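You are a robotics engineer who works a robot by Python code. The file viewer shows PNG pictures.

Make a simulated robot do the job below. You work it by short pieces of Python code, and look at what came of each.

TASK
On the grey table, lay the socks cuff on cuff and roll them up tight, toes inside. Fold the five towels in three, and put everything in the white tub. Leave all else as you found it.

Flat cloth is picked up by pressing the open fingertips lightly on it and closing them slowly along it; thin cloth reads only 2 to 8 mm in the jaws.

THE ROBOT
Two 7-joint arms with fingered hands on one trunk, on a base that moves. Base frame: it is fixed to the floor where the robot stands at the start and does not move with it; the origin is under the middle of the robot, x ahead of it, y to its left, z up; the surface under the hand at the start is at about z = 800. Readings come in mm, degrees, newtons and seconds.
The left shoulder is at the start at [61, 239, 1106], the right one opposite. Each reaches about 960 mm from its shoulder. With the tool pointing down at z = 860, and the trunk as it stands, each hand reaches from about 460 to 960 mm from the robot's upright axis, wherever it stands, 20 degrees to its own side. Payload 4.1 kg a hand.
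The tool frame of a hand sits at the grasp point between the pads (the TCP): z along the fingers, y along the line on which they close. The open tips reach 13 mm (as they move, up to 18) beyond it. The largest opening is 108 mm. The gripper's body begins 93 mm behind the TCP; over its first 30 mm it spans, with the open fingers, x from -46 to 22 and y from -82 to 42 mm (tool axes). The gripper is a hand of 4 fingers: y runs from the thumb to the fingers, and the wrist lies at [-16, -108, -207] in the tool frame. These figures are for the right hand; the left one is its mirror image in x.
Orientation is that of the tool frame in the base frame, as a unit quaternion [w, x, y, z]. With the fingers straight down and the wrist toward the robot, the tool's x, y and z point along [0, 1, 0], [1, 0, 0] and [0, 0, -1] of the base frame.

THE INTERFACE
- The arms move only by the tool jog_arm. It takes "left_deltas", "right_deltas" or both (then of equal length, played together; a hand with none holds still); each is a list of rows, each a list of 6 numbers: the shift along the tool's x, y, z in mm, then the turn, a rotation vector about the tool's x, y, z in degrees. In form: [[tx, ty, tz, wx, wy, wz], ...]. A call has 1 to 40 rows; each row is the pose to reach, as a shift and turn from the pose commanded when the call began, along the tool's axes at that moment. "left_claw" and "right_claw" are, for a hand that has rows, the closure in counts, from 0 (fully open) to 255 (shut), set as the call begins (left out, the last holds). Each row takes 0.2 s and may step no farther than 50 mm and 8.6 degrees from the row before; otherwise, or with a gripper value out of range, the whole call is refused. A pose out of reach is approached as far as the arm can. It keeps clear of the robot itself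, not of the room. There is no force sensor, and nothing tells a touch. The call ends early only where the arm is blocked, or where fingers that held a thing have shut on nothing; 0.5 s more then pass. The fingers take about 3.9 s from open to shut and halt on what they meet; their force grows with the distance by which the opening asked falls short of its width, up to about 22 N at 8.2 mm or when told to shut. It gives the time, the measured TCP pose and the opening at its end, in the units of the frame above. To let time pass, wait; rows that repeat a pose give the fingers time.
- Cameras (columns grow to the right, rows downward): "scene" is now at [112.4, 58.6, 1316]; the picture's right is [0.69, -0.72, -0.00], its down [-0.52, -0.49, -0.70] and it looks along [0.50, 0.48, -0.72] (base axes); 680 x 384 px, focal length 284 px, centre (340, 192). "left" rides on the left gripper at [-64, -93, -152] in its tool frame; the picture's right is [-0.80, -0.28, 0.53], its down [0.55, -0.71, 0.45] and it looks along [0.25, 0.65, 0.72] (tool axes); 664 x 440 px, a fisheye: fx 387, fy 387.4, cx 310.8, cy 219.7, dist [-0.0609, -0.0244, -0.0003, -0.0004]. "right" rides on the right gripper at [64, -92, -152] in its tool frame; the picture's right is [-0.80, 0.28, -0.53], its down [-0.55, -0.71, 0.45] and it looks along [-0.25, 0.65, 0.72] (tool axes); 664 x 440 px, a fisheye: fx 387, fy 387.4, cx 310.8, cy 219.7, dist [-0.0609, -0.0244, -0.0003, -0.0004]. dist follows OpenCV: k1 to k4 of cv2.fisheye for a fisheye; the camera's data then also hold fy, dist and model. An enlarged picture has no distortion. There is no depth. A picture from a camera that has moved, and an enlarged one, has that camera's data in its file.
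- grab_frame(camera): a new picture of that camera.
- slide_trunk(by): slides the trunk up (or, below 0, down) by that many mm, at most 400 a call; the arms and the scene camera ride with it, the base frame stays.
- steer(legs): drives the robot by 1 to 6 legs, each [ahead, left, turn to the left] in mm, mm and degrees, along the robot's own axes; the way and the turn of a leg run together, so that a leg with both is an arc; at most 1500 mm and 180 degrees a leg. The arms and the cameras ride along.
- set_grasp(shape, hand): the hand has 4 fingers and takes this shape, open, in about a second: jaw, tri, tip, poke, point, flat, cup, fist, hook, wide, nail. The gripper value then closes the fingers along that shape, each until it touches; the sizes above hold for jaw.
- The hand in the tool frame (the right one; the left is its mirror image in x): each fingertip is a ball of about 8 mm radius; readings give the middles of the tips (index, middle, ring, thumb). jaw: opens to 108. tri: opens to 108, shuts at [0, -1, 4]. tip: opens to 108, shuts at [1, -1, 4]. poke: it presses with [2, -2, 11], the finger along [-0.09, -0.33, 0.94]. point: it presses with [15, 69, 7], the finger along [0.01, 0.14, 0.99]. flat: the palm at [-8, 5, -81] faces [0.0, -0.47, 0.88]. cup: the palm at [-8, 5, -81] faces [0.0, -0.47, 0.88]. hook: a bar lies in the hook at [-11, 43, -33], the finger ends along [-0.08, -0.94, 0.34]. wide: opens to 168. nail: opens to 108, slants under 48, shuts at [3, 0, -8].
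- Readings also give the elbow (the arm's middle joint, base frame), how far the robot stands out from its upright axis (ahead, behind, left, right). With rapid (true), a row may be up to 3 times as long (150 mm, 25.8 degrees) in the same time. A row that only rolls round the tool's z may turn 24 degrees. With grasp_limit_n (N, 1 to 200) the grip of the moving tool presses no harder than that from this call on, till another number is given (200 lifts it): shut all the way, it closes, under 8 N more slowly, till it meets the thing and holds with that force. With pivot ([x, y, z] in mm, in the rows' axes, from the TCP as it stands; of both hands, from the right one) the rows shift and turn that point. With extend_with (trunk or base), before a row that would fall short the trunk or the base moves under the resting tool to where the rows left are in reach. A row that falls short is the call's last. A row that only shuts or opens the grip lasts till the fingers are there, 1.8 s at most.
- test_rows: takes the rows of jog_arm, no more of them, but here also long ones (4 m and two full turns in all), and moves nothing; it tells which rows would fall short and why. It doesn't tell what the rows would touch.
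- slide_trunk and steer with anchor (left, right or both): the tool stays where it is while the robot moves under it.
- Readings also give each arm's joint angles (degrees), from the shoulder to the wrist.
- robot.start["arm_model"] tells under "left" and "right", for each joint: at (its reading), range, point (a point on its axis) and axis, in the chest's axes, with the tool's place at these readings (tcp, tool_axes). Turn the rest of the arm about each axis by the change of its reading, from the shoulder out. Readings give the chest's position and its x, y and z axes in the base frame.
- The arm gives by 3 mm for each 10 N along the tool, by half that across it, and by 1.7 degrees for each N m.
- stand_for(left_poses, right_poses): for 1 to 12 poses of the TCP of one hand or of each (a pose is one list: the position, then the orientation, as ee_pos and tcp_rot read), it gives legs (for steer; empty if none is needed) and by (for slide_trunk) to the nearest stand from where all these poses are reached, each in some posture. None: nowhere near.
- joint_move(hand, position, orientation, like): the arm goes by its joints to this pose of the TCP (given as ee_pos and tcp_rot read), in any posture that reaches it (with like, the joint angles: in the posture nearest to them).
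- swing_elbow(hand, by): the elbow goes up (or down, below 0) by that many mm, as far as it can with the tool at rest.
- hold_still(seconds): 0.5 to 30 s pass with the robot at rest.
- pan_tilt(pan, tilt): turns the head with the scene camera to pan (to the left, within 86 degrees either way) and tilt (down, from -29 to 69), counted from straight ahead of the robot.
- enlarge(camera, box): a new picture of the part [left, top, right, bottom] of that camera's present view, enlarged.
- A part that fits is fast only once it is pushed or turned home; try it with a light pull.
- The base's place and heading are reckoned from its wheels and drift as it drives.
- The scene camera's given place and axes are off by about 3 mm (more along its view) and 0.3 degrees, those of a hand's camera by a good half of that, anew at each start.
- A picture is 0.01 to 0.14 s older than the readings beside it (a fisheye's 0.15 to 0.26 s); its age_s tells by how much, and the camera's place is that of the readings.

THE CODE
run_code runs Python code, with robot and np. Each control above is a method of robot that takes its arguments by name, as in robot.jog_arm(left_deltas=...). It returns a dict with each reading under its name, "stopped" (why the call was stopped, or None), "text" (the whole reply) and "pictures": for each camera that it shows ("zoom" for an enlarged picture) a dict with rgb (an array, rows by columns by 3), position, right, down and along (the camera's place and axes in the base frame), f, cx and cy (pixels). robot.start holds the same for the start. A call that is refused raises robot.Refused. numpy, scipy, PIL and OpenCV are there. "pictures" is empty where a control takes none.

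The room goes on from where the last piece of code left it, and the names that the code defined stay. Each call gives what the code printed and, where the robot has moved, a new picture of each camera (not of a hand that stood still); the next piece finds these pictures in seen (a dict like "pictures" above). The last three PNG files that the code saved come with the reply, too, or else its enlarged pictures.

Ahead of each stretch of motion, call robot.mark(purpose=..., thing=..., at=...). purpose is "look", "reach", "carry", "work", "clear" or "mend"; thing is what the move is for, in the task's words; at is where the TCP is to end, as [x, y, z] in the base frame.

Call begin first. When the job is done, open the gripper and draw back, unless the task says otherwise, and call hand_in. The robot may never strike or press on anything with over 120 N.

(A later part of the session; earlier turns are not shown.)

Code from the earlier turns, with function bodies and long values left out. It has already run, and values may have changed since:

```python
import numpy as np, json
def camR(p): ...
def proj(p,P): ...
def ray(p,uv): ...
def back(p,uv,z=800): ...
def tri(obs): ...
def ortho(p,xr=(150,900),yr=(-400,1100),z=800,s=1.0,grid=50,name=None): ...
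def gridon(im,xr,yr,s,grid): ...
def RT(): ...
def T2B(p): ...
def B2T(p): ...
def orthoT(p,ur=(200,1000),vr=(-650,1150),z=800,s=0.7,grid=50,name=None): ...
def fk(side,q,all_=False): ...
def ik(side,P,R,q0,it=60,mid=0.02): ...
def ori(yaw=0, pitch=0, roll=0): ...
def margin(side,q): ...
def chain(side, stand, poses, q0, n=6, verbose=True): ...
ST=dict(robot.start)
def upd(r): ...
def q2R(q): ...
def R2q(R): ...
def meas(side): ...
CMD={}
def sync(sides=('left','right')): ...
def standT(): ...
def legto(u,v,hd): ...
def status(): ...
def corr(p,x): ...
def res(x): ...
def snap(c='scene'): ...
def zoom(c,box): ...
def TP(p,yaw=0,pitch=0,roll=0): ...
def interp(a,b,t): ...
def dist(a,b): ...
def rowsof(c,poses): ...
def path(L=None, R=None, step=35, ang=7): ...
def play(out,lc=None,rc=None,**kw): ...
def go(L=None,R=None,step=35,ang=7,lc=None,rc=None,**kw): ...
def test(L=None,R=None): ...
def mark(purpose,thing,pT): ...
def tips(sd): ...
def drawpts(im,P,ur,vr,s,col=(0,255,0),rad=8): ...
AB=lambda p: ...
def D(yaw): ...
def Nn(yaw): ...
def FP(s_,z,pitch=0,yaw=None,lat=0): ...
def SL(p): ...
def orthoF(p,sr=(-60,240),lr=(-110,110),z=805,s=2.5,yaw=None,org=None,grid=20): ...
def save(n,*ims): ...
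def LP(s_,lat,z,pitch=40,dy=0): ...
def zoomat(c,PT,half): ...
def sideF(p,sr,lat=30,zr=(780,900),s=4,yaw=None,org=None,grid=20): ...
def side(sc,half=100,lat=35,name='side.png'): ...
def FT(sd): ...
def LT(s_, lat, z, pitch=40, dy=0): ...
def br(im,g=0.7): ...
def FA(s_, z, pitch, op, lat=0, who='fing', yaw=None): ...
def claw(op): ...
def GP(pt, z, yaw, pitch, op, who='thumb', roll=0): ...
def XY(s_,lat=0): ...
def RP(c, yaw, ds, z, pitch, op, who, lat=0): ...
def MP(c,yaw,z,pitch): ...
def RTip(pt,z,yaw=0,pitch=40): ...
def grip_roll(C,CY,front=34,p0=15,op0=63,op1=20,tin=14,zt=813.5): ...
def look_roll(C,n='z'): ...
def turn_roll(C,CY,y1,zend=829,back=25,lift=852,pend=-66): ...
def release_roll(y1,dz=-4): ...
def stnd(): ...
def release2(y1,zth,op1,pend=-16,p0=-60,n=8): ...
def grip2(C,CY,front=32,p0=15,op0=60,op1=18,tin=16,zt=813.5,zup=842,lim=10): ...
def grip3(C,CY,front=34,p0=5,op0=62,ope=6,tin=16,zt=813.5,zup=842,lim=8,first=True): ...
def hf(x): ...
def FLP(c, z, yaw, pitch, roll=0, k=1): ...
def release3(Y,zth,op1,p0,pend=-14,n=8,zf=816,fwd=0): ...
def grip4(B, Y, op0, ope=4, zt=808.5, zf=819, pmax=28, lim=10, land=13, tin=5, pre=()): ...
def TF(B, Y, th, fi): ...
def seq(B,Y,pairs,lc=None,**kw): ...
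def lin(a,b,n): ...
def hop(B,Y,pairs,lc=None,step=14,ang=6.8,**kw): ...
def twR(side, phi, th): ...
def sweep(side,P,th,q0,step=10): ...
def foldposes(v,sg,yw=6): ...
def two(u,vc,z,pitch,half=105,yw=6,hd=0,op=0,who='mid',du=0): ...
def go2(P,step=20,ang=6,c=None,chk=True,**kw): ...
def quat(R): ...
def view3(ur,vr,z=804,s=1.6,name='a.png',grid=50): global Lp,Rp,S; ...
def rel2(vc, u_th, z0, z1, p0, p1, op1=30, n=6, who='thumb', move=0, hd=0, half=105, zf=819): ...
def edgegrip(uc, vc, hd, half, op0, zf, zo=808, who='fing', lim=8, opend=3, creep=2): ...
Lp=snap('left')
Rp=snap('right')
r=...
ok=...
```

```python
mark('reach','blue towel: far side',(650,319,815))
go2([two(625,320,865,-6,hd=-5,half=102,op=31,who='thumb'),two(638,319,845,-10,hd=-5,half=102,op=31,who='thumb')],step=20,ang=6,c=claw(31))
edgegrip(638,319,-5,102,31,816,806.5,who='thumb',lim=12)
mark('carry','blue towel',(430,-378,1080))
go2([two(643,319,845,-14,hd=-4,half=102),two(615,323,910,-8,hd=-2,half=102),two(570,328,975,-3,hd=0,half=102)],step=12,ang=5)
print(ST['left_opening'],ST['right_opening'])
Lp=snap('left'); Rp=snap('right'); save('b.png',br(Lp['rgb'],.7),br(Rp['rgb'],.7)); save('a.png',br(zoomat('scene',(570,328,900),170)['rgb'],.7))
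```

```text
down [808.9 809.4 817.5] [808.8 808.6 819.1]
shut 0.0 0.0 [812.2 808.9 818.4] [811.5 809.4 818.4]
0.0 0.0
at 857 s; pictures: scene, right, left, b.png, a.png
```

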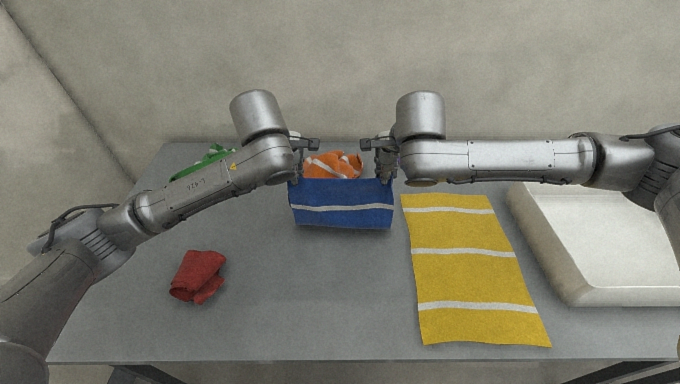

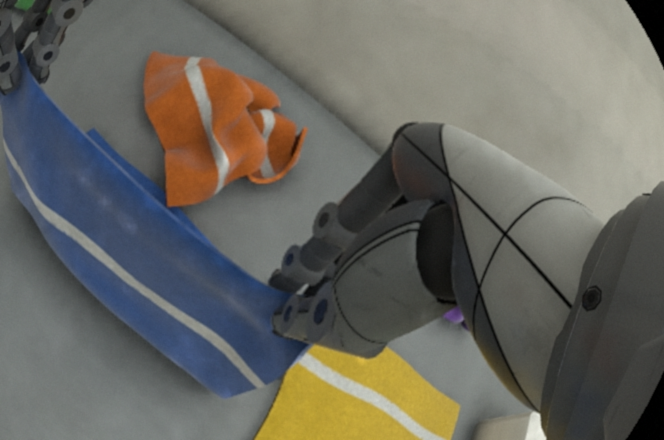

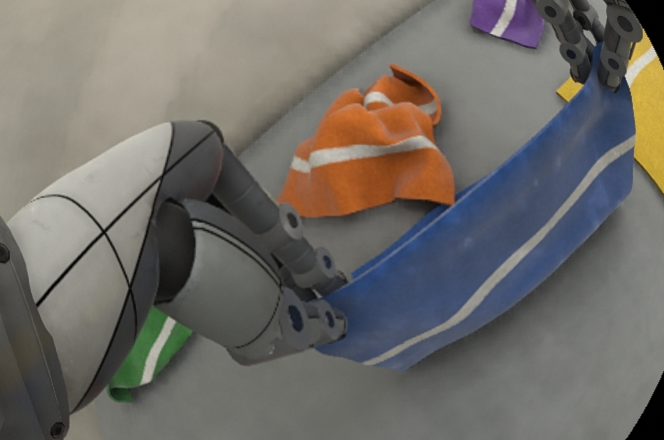

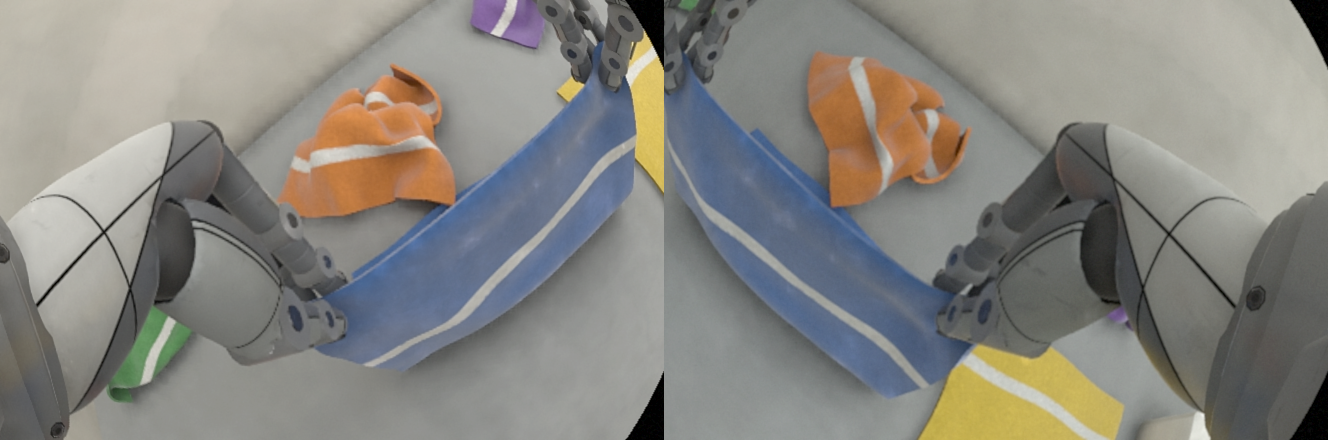

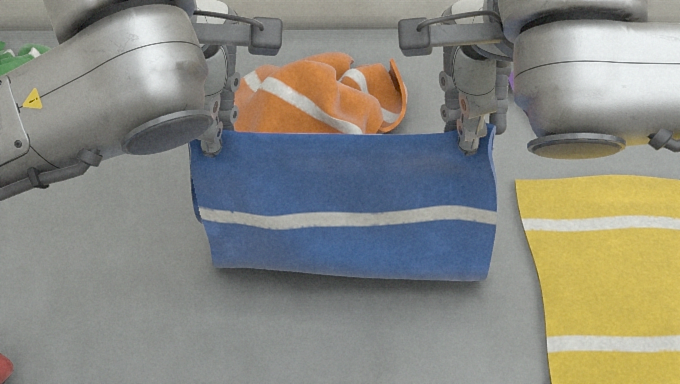

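```python
view3((480,720),(170,490),z=804,s=1.8,grid=20,name='c.png')
mark('mend','blue towel: lay the fold back',(634,319,828))
go2([two(565,324,940,-14,hd=-2,half=102),two(606,321,900,-26,hd=-4,half=102),two(628,319,860,-33,hd=-4.5,half=102),two(633,319,828,-36,hd=-4.5,half=102)],step=14,ang=6)
view3((480,720),(170,490),z=812,s=1.8,grid=20)
save('b.png',br(Lp['rgb'],.6),br(Rp['rgb'],.6))
```

```text
at 862 s; pictures: scene, right, left, c.png, a.png, b.png
```

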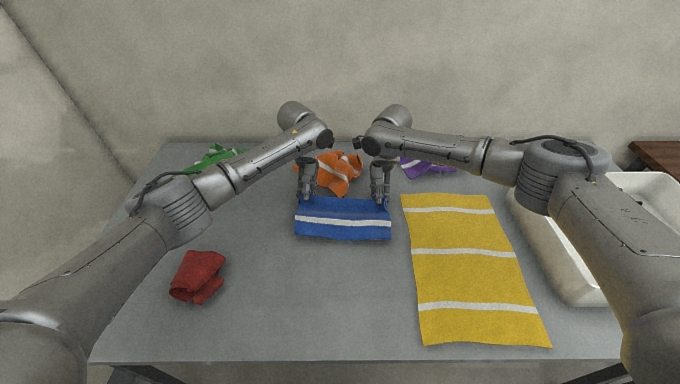

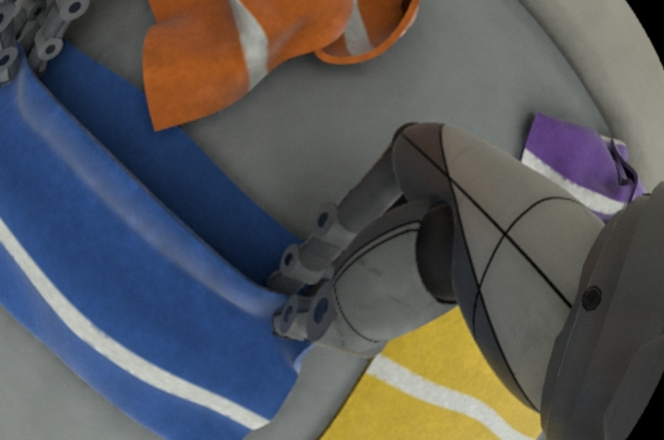

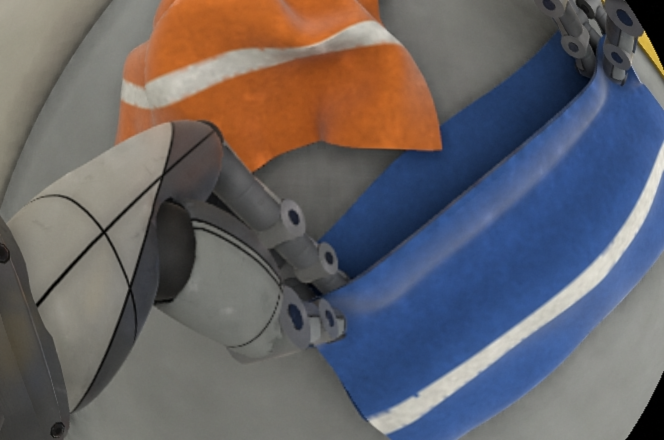

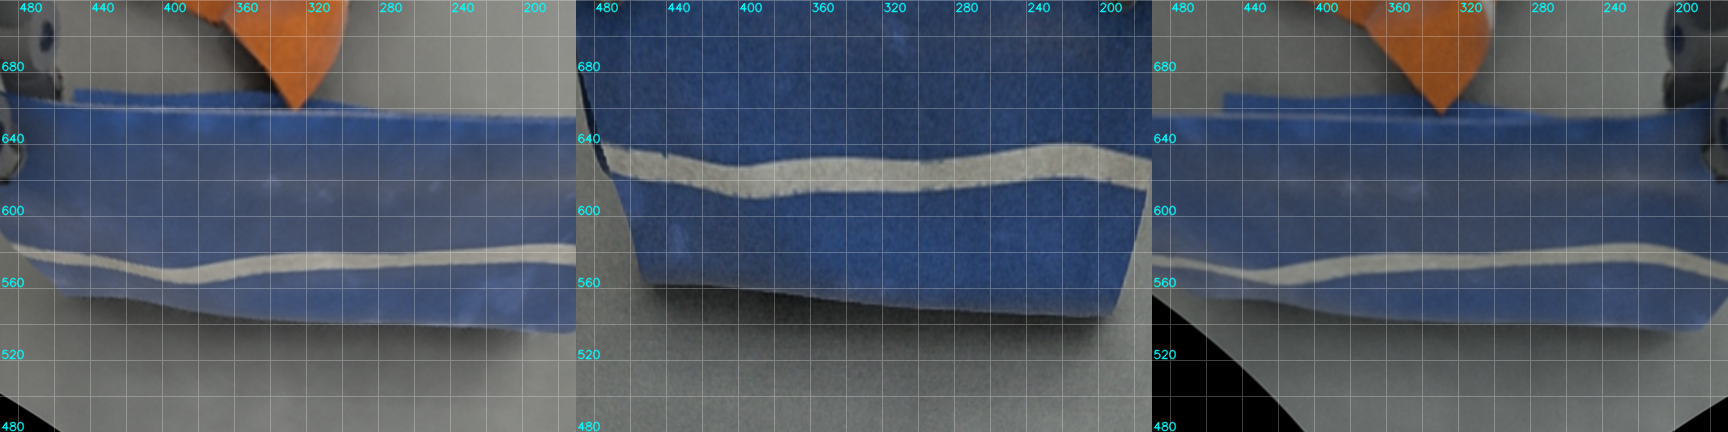

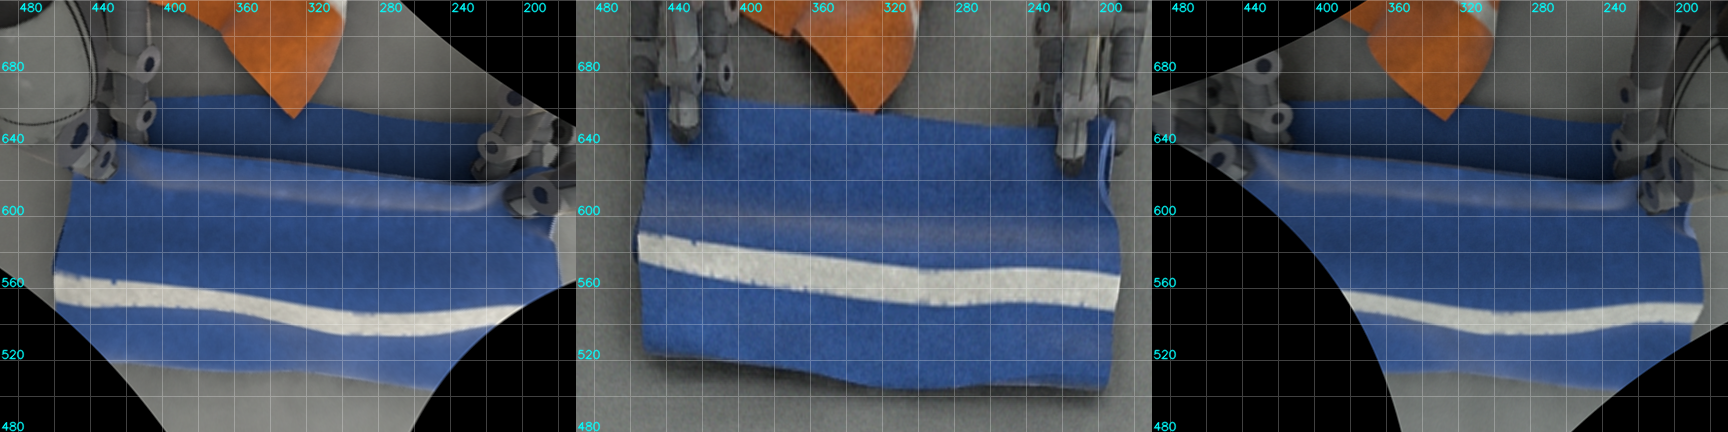

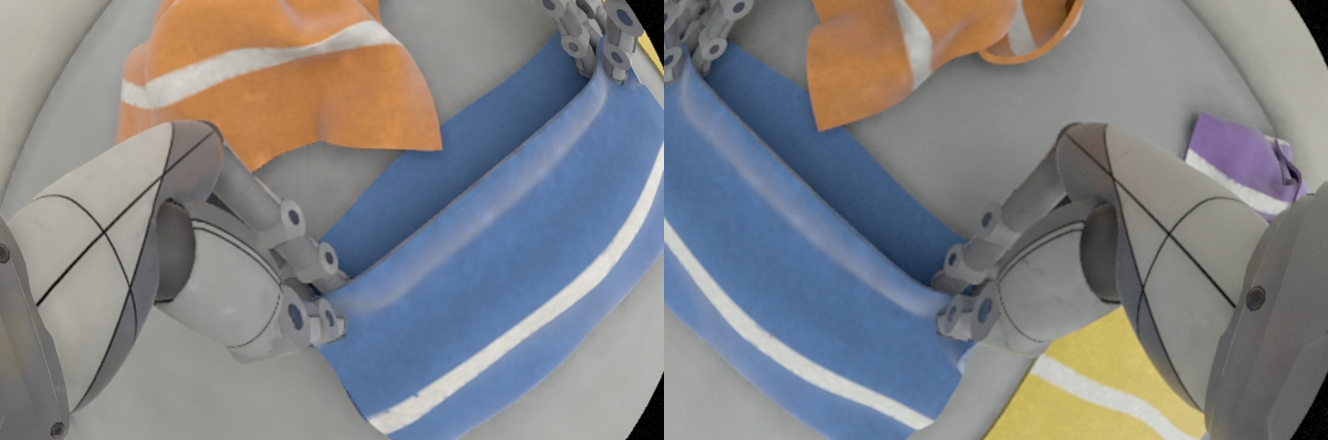

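```python
rel2(319,627,832,829,-36,-10,op1=34,n=7,move=-2,hd=-4.5,half=102,zf=822)
mark('reach','blue towel: far side',(632,319,815))
go2([two(606,320,850,-6,hd=-4.5,half=102,op=34,who='thumb')],step=10,ang=6)
view3((480,720),(170,490),z=810,s=1.8,grid=20)
save('b.png',br(Lp['rgb'],.6),br(Rp['rgb'],.6))
```

```text
at 865 s; pictures: scene, right, left, a.png, b.png
```

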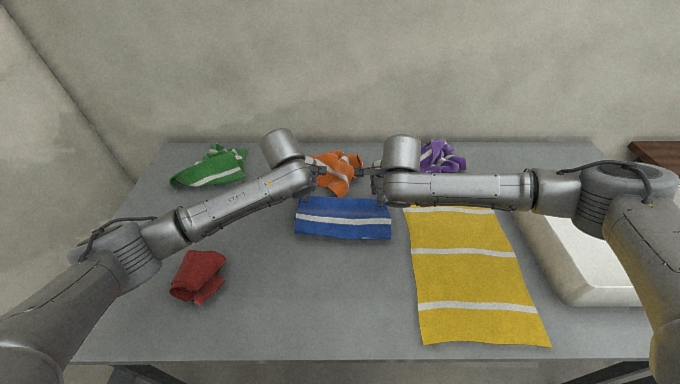

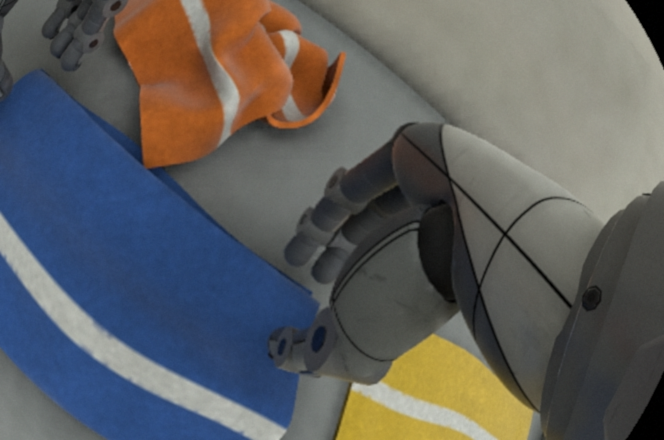

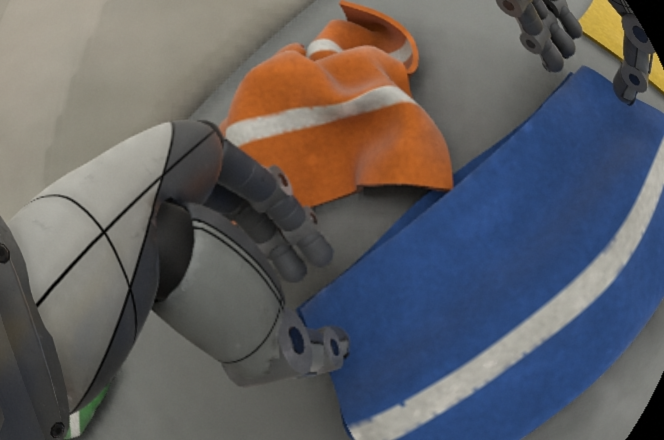

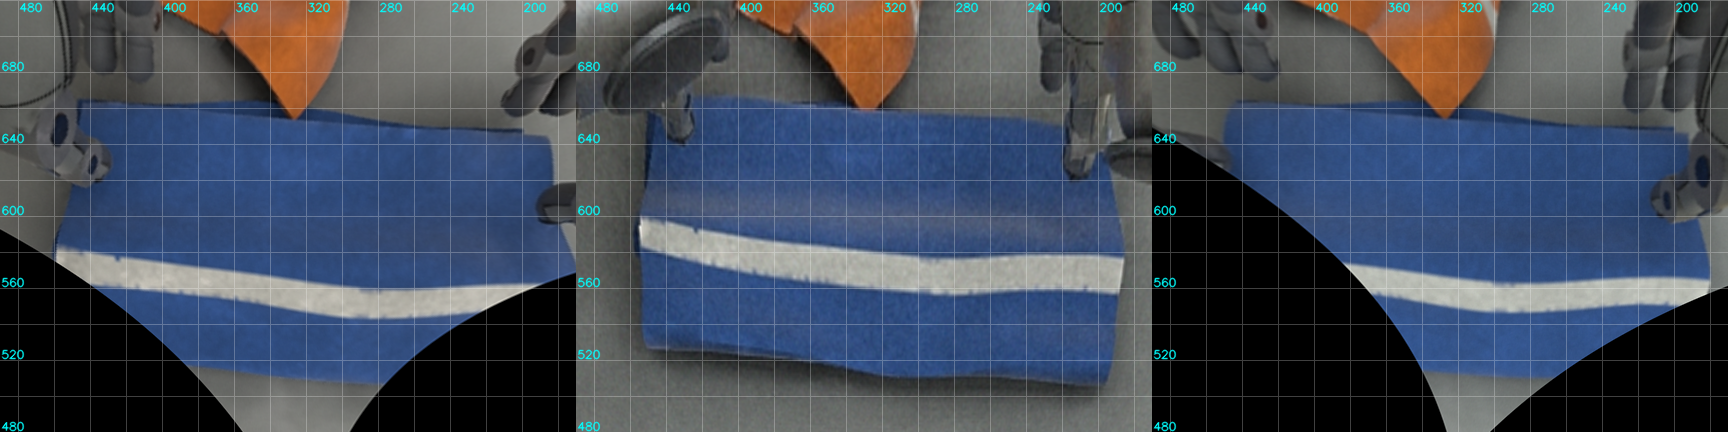

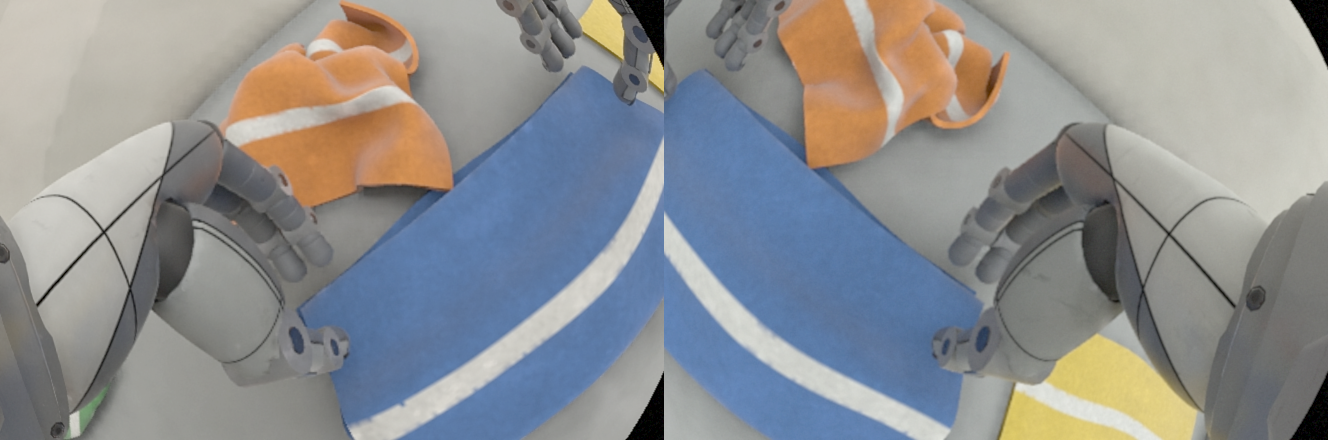

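```python
def vpinch(uc,vc,hd,half,op0,z,lim=12,hov=14):
    if not go2([two(uc,vc,z+hov,2.5,hd=hd,half=half),two(uc,vc,z,2.5,hd=hd,half=half)],step=[9,6],c=claw(op0)): return False
    print('down',ST['left_opening'],tips('left')[[0,1,3],2],tips('right')[[0,1,3],2])
    n=int(np.ceil(op0/5.6))+2
    ok=play({'left':[CMD['left']]*n,'right':[CMD['right']]*n},lc=255,rc=255,grasp_limit_n=lim)
    print('shut',ST['left_opening'],ST['right_opening'],tips('left')[[0,1,3],2],tips('right')[[0,1,3],2]); return ok
vpinch(621,320,-4.5,102,42,812.5,lim=14)
mark('carry','blue towel',(430,-378,1080))
go2([two(617,320,845,0,hd=-4,half=102),two(595,323,900,0,hd=-2,half=102),two(560,328,960,0,hd=0,half=102)],step=12,ang=5)
print(ST['left_opening'],ST['right_opening'])
Lp=snap('left'); Rp=snap('right'); save('b.png',br(Lp['rgb'],.7),br(Rp['rgb'],.7)); save('a.png',br(zoomat('scene',(570,328,900),170)['rgb'],.7))
```

```text
down 40.9 [818.9 819.3 817.6] [819.6 820.7 819.4]
shut 1.6 0.0 [817.9 817.6 819.4] [819.7 818.2 818.4]
0.0 0.0
at 875 s; pictures: scene, right, left, b.png, a.png
```

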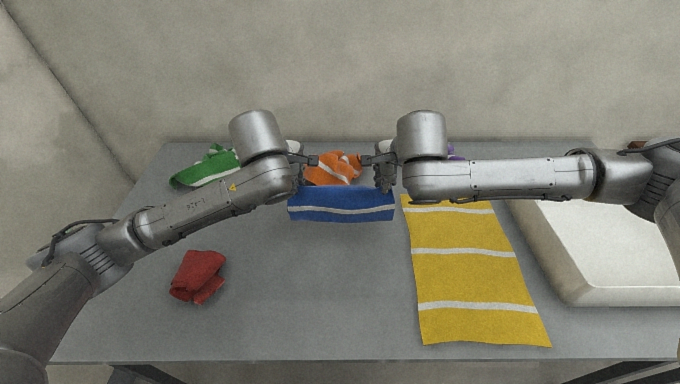

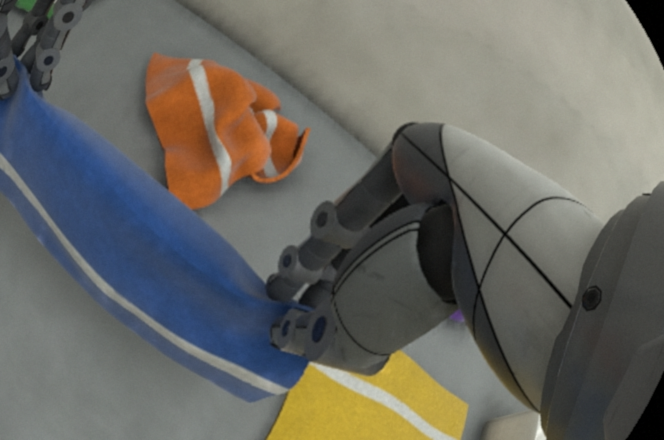

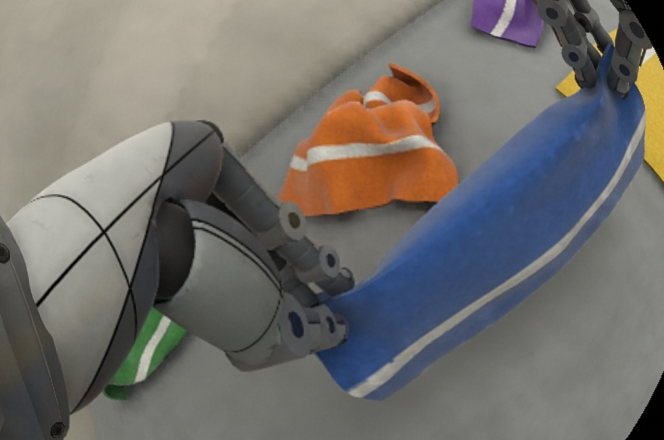

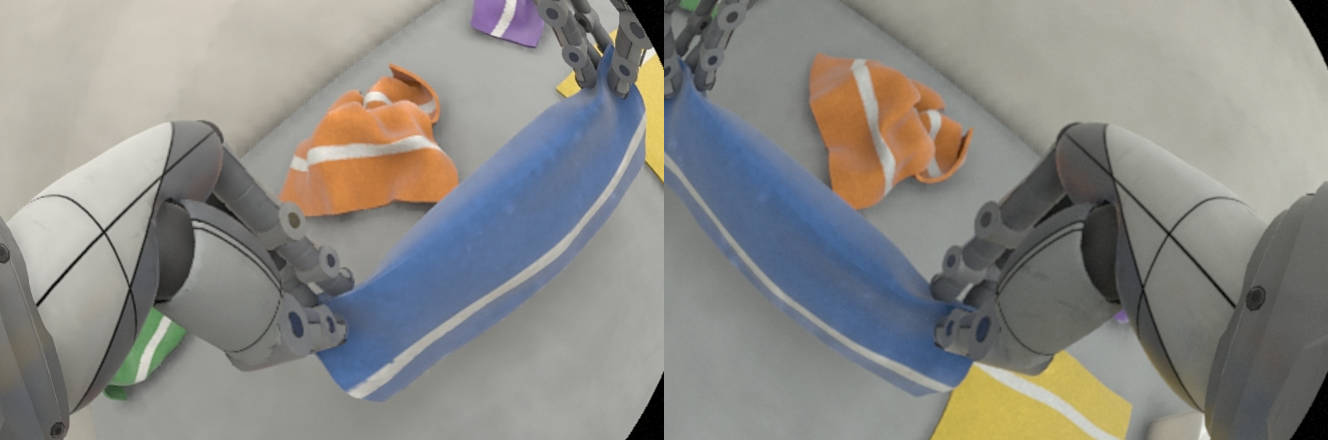

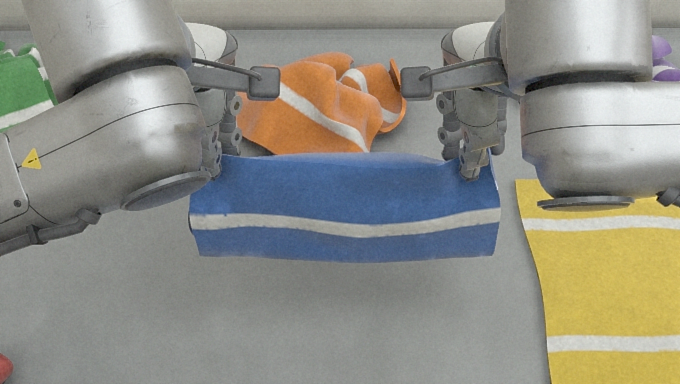

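```python
go2([two(500,331,1050,0,hd=0,half=102)],step=18,ang=5)
r=upd(robot.steer(legs=[legto(-115,-378,0)])); sync(); status()
S=snap('scene'); save('a.png',br(S['rgb'],.85))
```

```text
t 882.0 stand [-113.2 -391.4   -0.7] chest z 1230.9 out [600.0, 290.0, 520.0, 530.0]
left [ 438.2 -290.8 1054.7] yaw -6 pitch -0 open 0.0 cmd-err [0. 0. 0.] q [  58.   47.  -51.  138.   44. -104.   80.] elb [ 281.   50. 1131.]
right [ 437.2 -494.7 1054.8] yaw 6 pitch 0 open 0.0 cmd-err [0. 0. 0.] q [ 74.  56. -71. 138.  49. -89.  91.] elb [ 279. -860. 1236.]
at 882 s; pictures: scene, right, left, a.png
```

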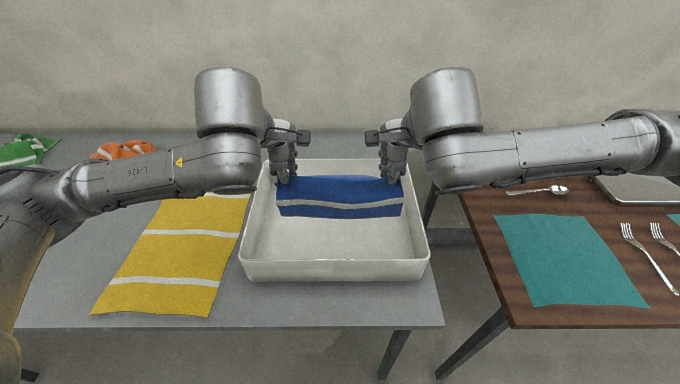

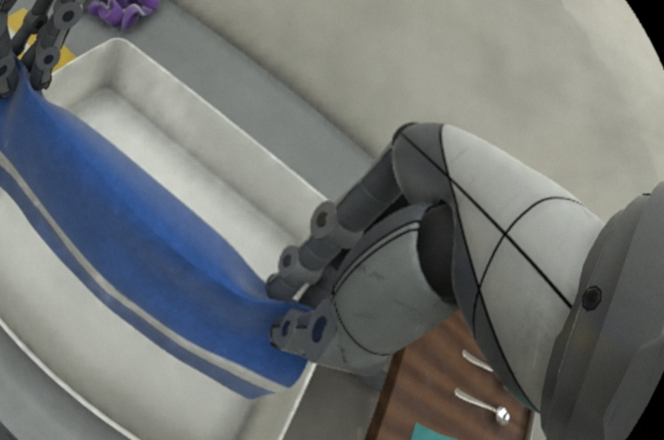

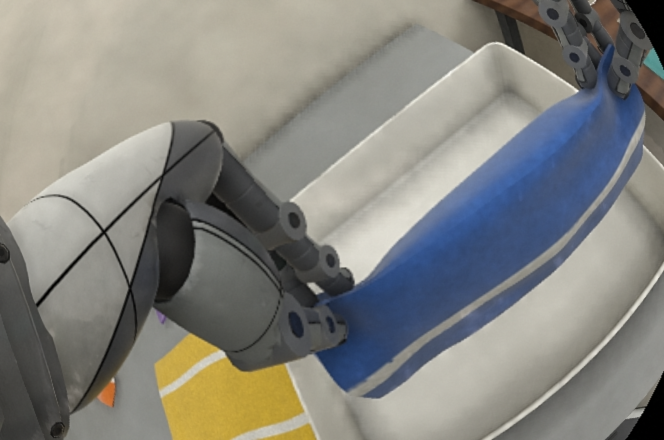

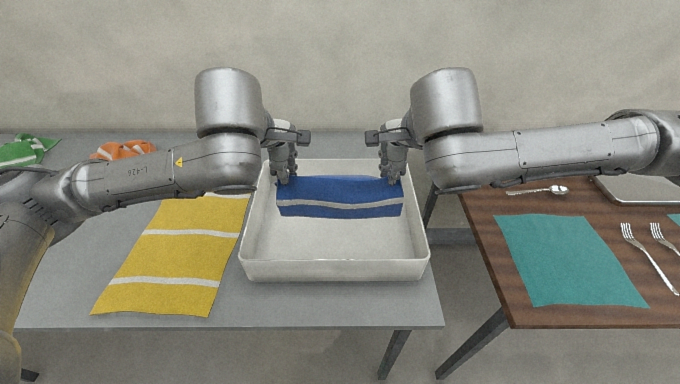

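```python
S=zoomat('scene',(500,-380,860),270); Lp=snap('left'); Rp=snap('right')
save('a.png',orthoT(S,(280,740),(-640,-120),z=900,s=1.7,grid=20),orthoT(S,(280,740),(-640,-120),z=803,s=1.7,grid=20))
save('b.png',orthoT(Lp,(280,740),(-640,-120),z=900,s=1.7,grid=20),orthoT(Rp,(280,740),(-640,-120),z=900,s=1.7,grid=20))
save('c.png',orthoT(Lp,(280,740),(-640,-120),z=803,s=1.7,grid=20),orthoT(Rp,(280,740),(-640,-120),z=803,s=1.7,grid=20))
```

```text
at 882 s; pictures: a.png, b.png, c.png
```

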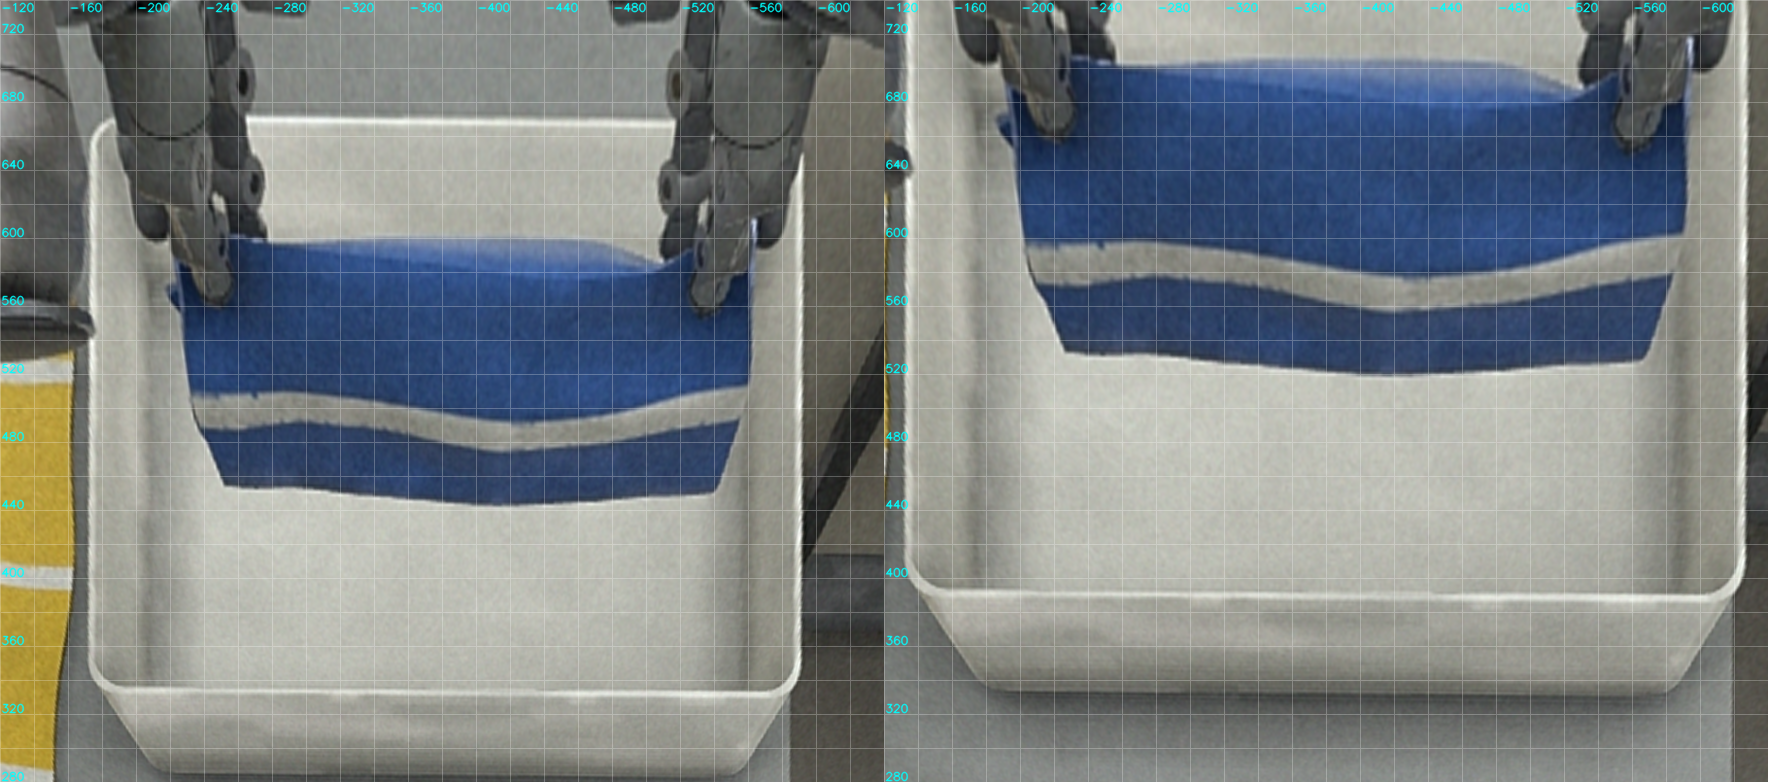

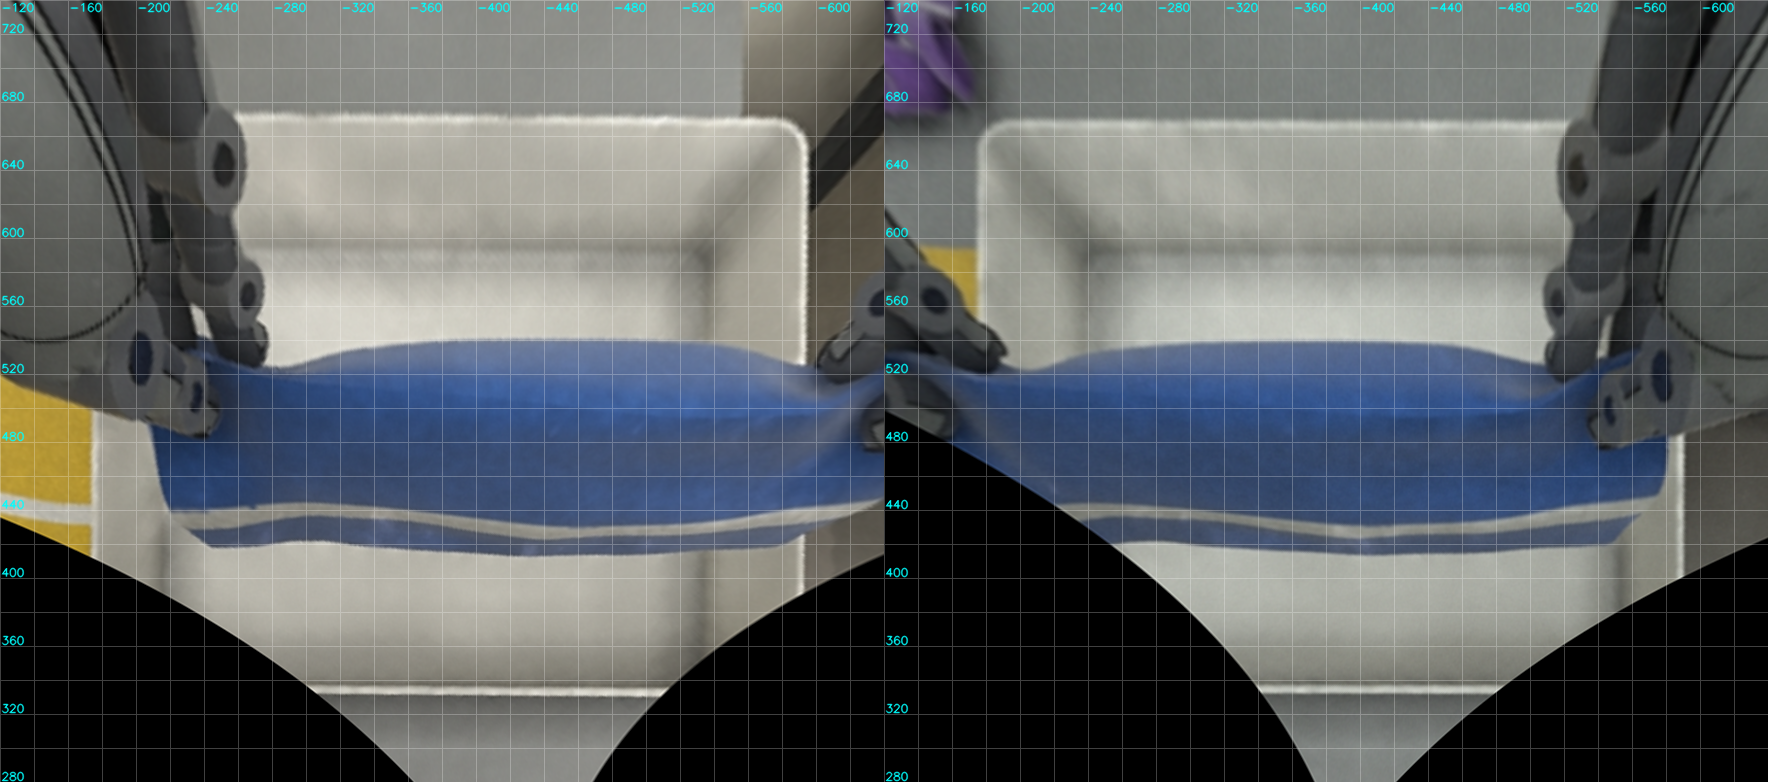

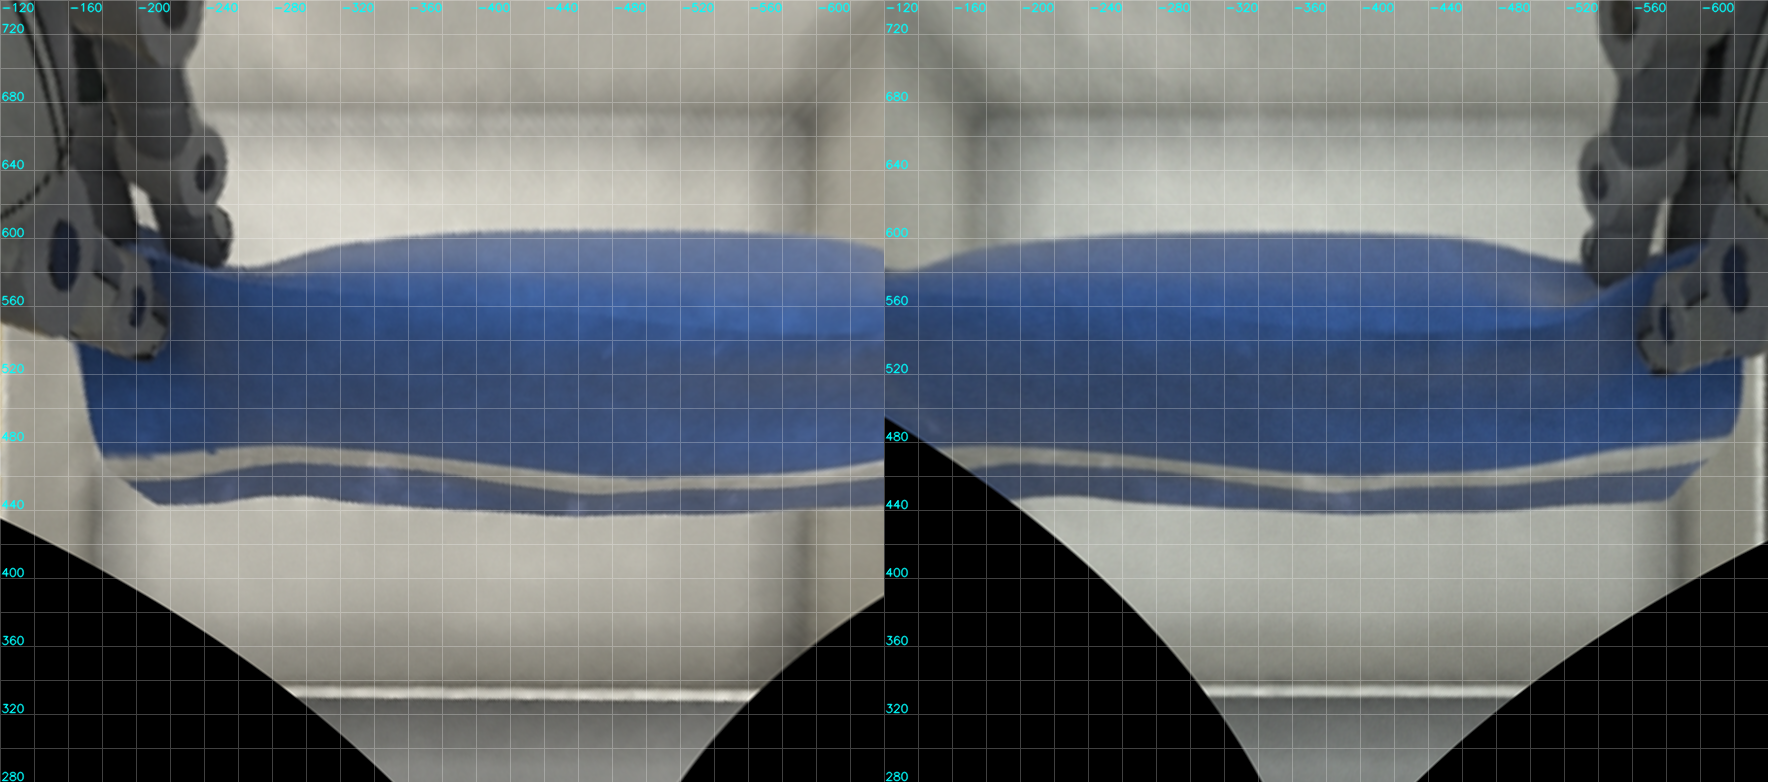

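```python
VC=-371
mark('carry','blue towel',(440,VC,821))
go2([two(398,VC,1020,0,half=102),two(386,VC,940,0,half=102),two(388,VC,902,0,half=102),two(410,VC,870,-3,half=102),two(432,VC,840,-3,half=102),two(440,VC,822,0,half=102)],step=[16,16,10,10,10,7],ang=5)
print(tips('left'),tips('right'))
view3((300,560),(-560,-160),z=812,s=1.5,grid=20)
save('b.png',br(Lp['rgb'],.7),br(Rp['rgb'],.7))
```

```text
[[ 439.2 -280.1  827.3]
 [ 443.5 -259.1  824.9]
 [ 441.9 -240.5  831.7]
 [ 421.9 -266.4  827.3]] [[ 436.9 -460.4  827.9]
 [ 442.9 -480.4  826.1]
 [ 440.8 -498.2  832.5]
 [ 419.8 -473.8  829.4]]
at 888 s; pictures: scene, right, left, a.png, b.png
```

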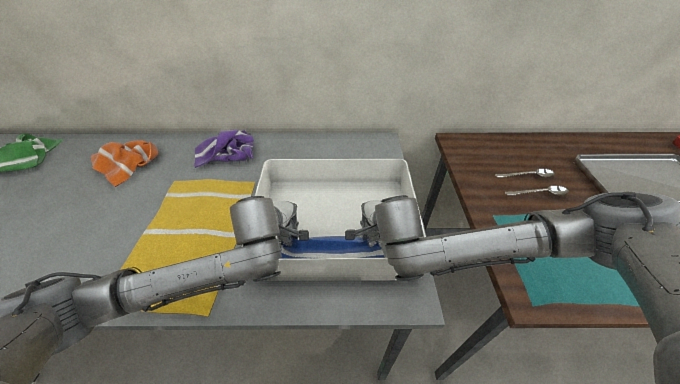

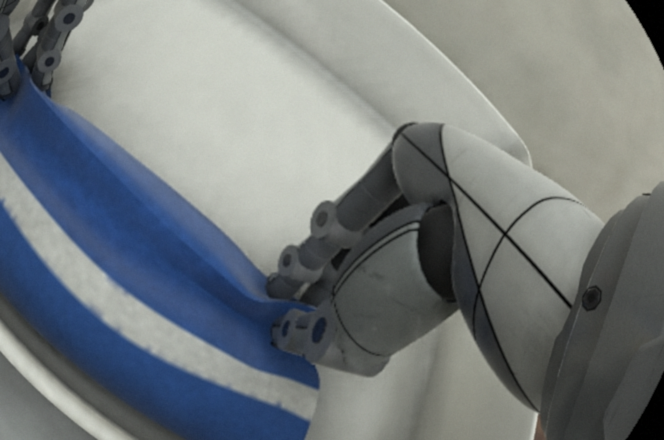

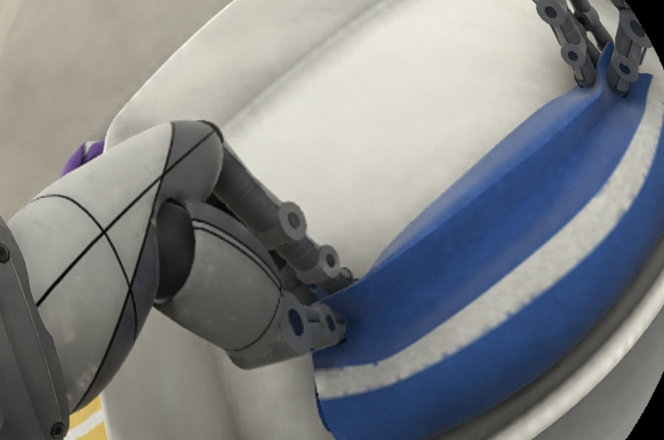

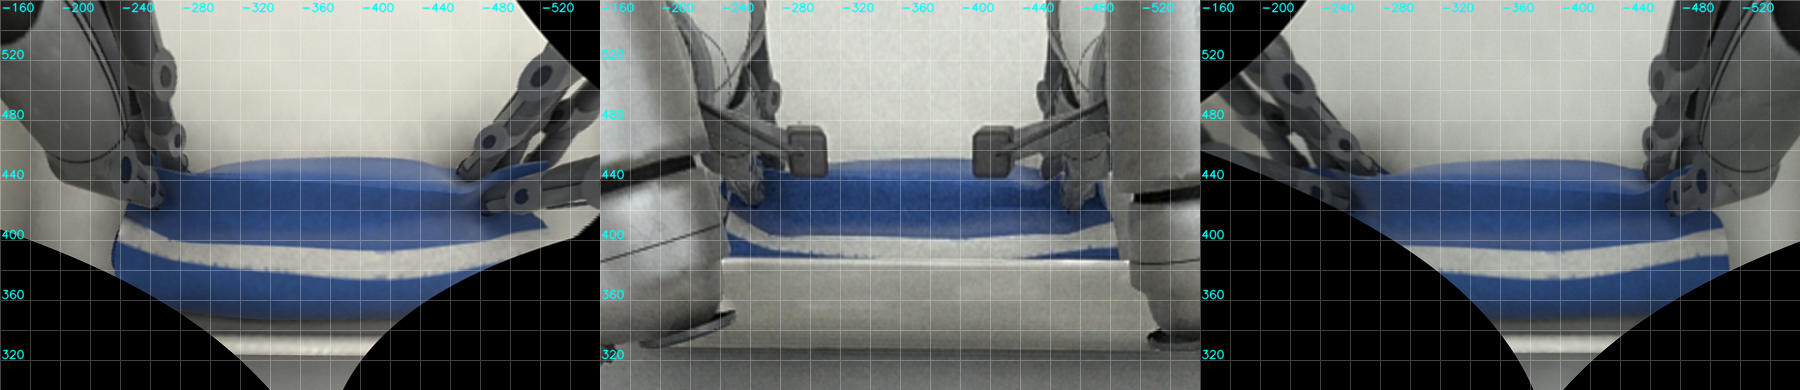

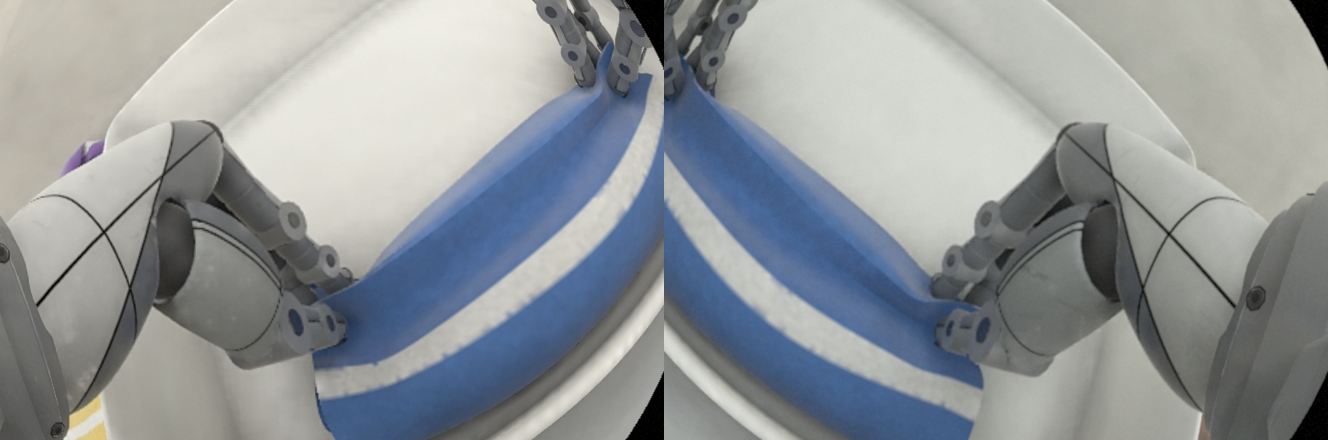

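```python
def unpinch(ut,vc,z,op1=44,hd=0,half=102,who='thumb',p=1,op0=3):
    n=int(np.ceil((op1-op0)/5.6))+1
    rows=[two(ut,vc,z,p,half=half,hd=hd,op=min(op1,op0+5.6*(i+0.3)),who=who) for i in range(n)]
    return play({'left':[r[0] for r in rows],'right':[r[1] for r in rows]},lc=claw(op1),rc=claw(op1))
unpinch(429,VC,819)
print(tips('left'),tips('right'))
view3((300,560),(-560,-160),z=812,s=1.5,grid=20)
save('b.png',br(Lp['rgb'],.7),br(Rp['rgb'],.7))
```

```text
[[ 486.3 -284.3  824.2]
 [ 488.7 -264.6  824.5]
 [ 489.4 -247.   828.4]
 [ 422.5 -265.8  824.4]] [[ 485.2 -456.5  826. ]
 [ 488.1 -475.5  824.6]
 [ 489.2 -491.9  828.6]
 [ 421.4 -476.9  825.1]]
at 891 s; pictures: scene, right, left, a.png, b.png
```

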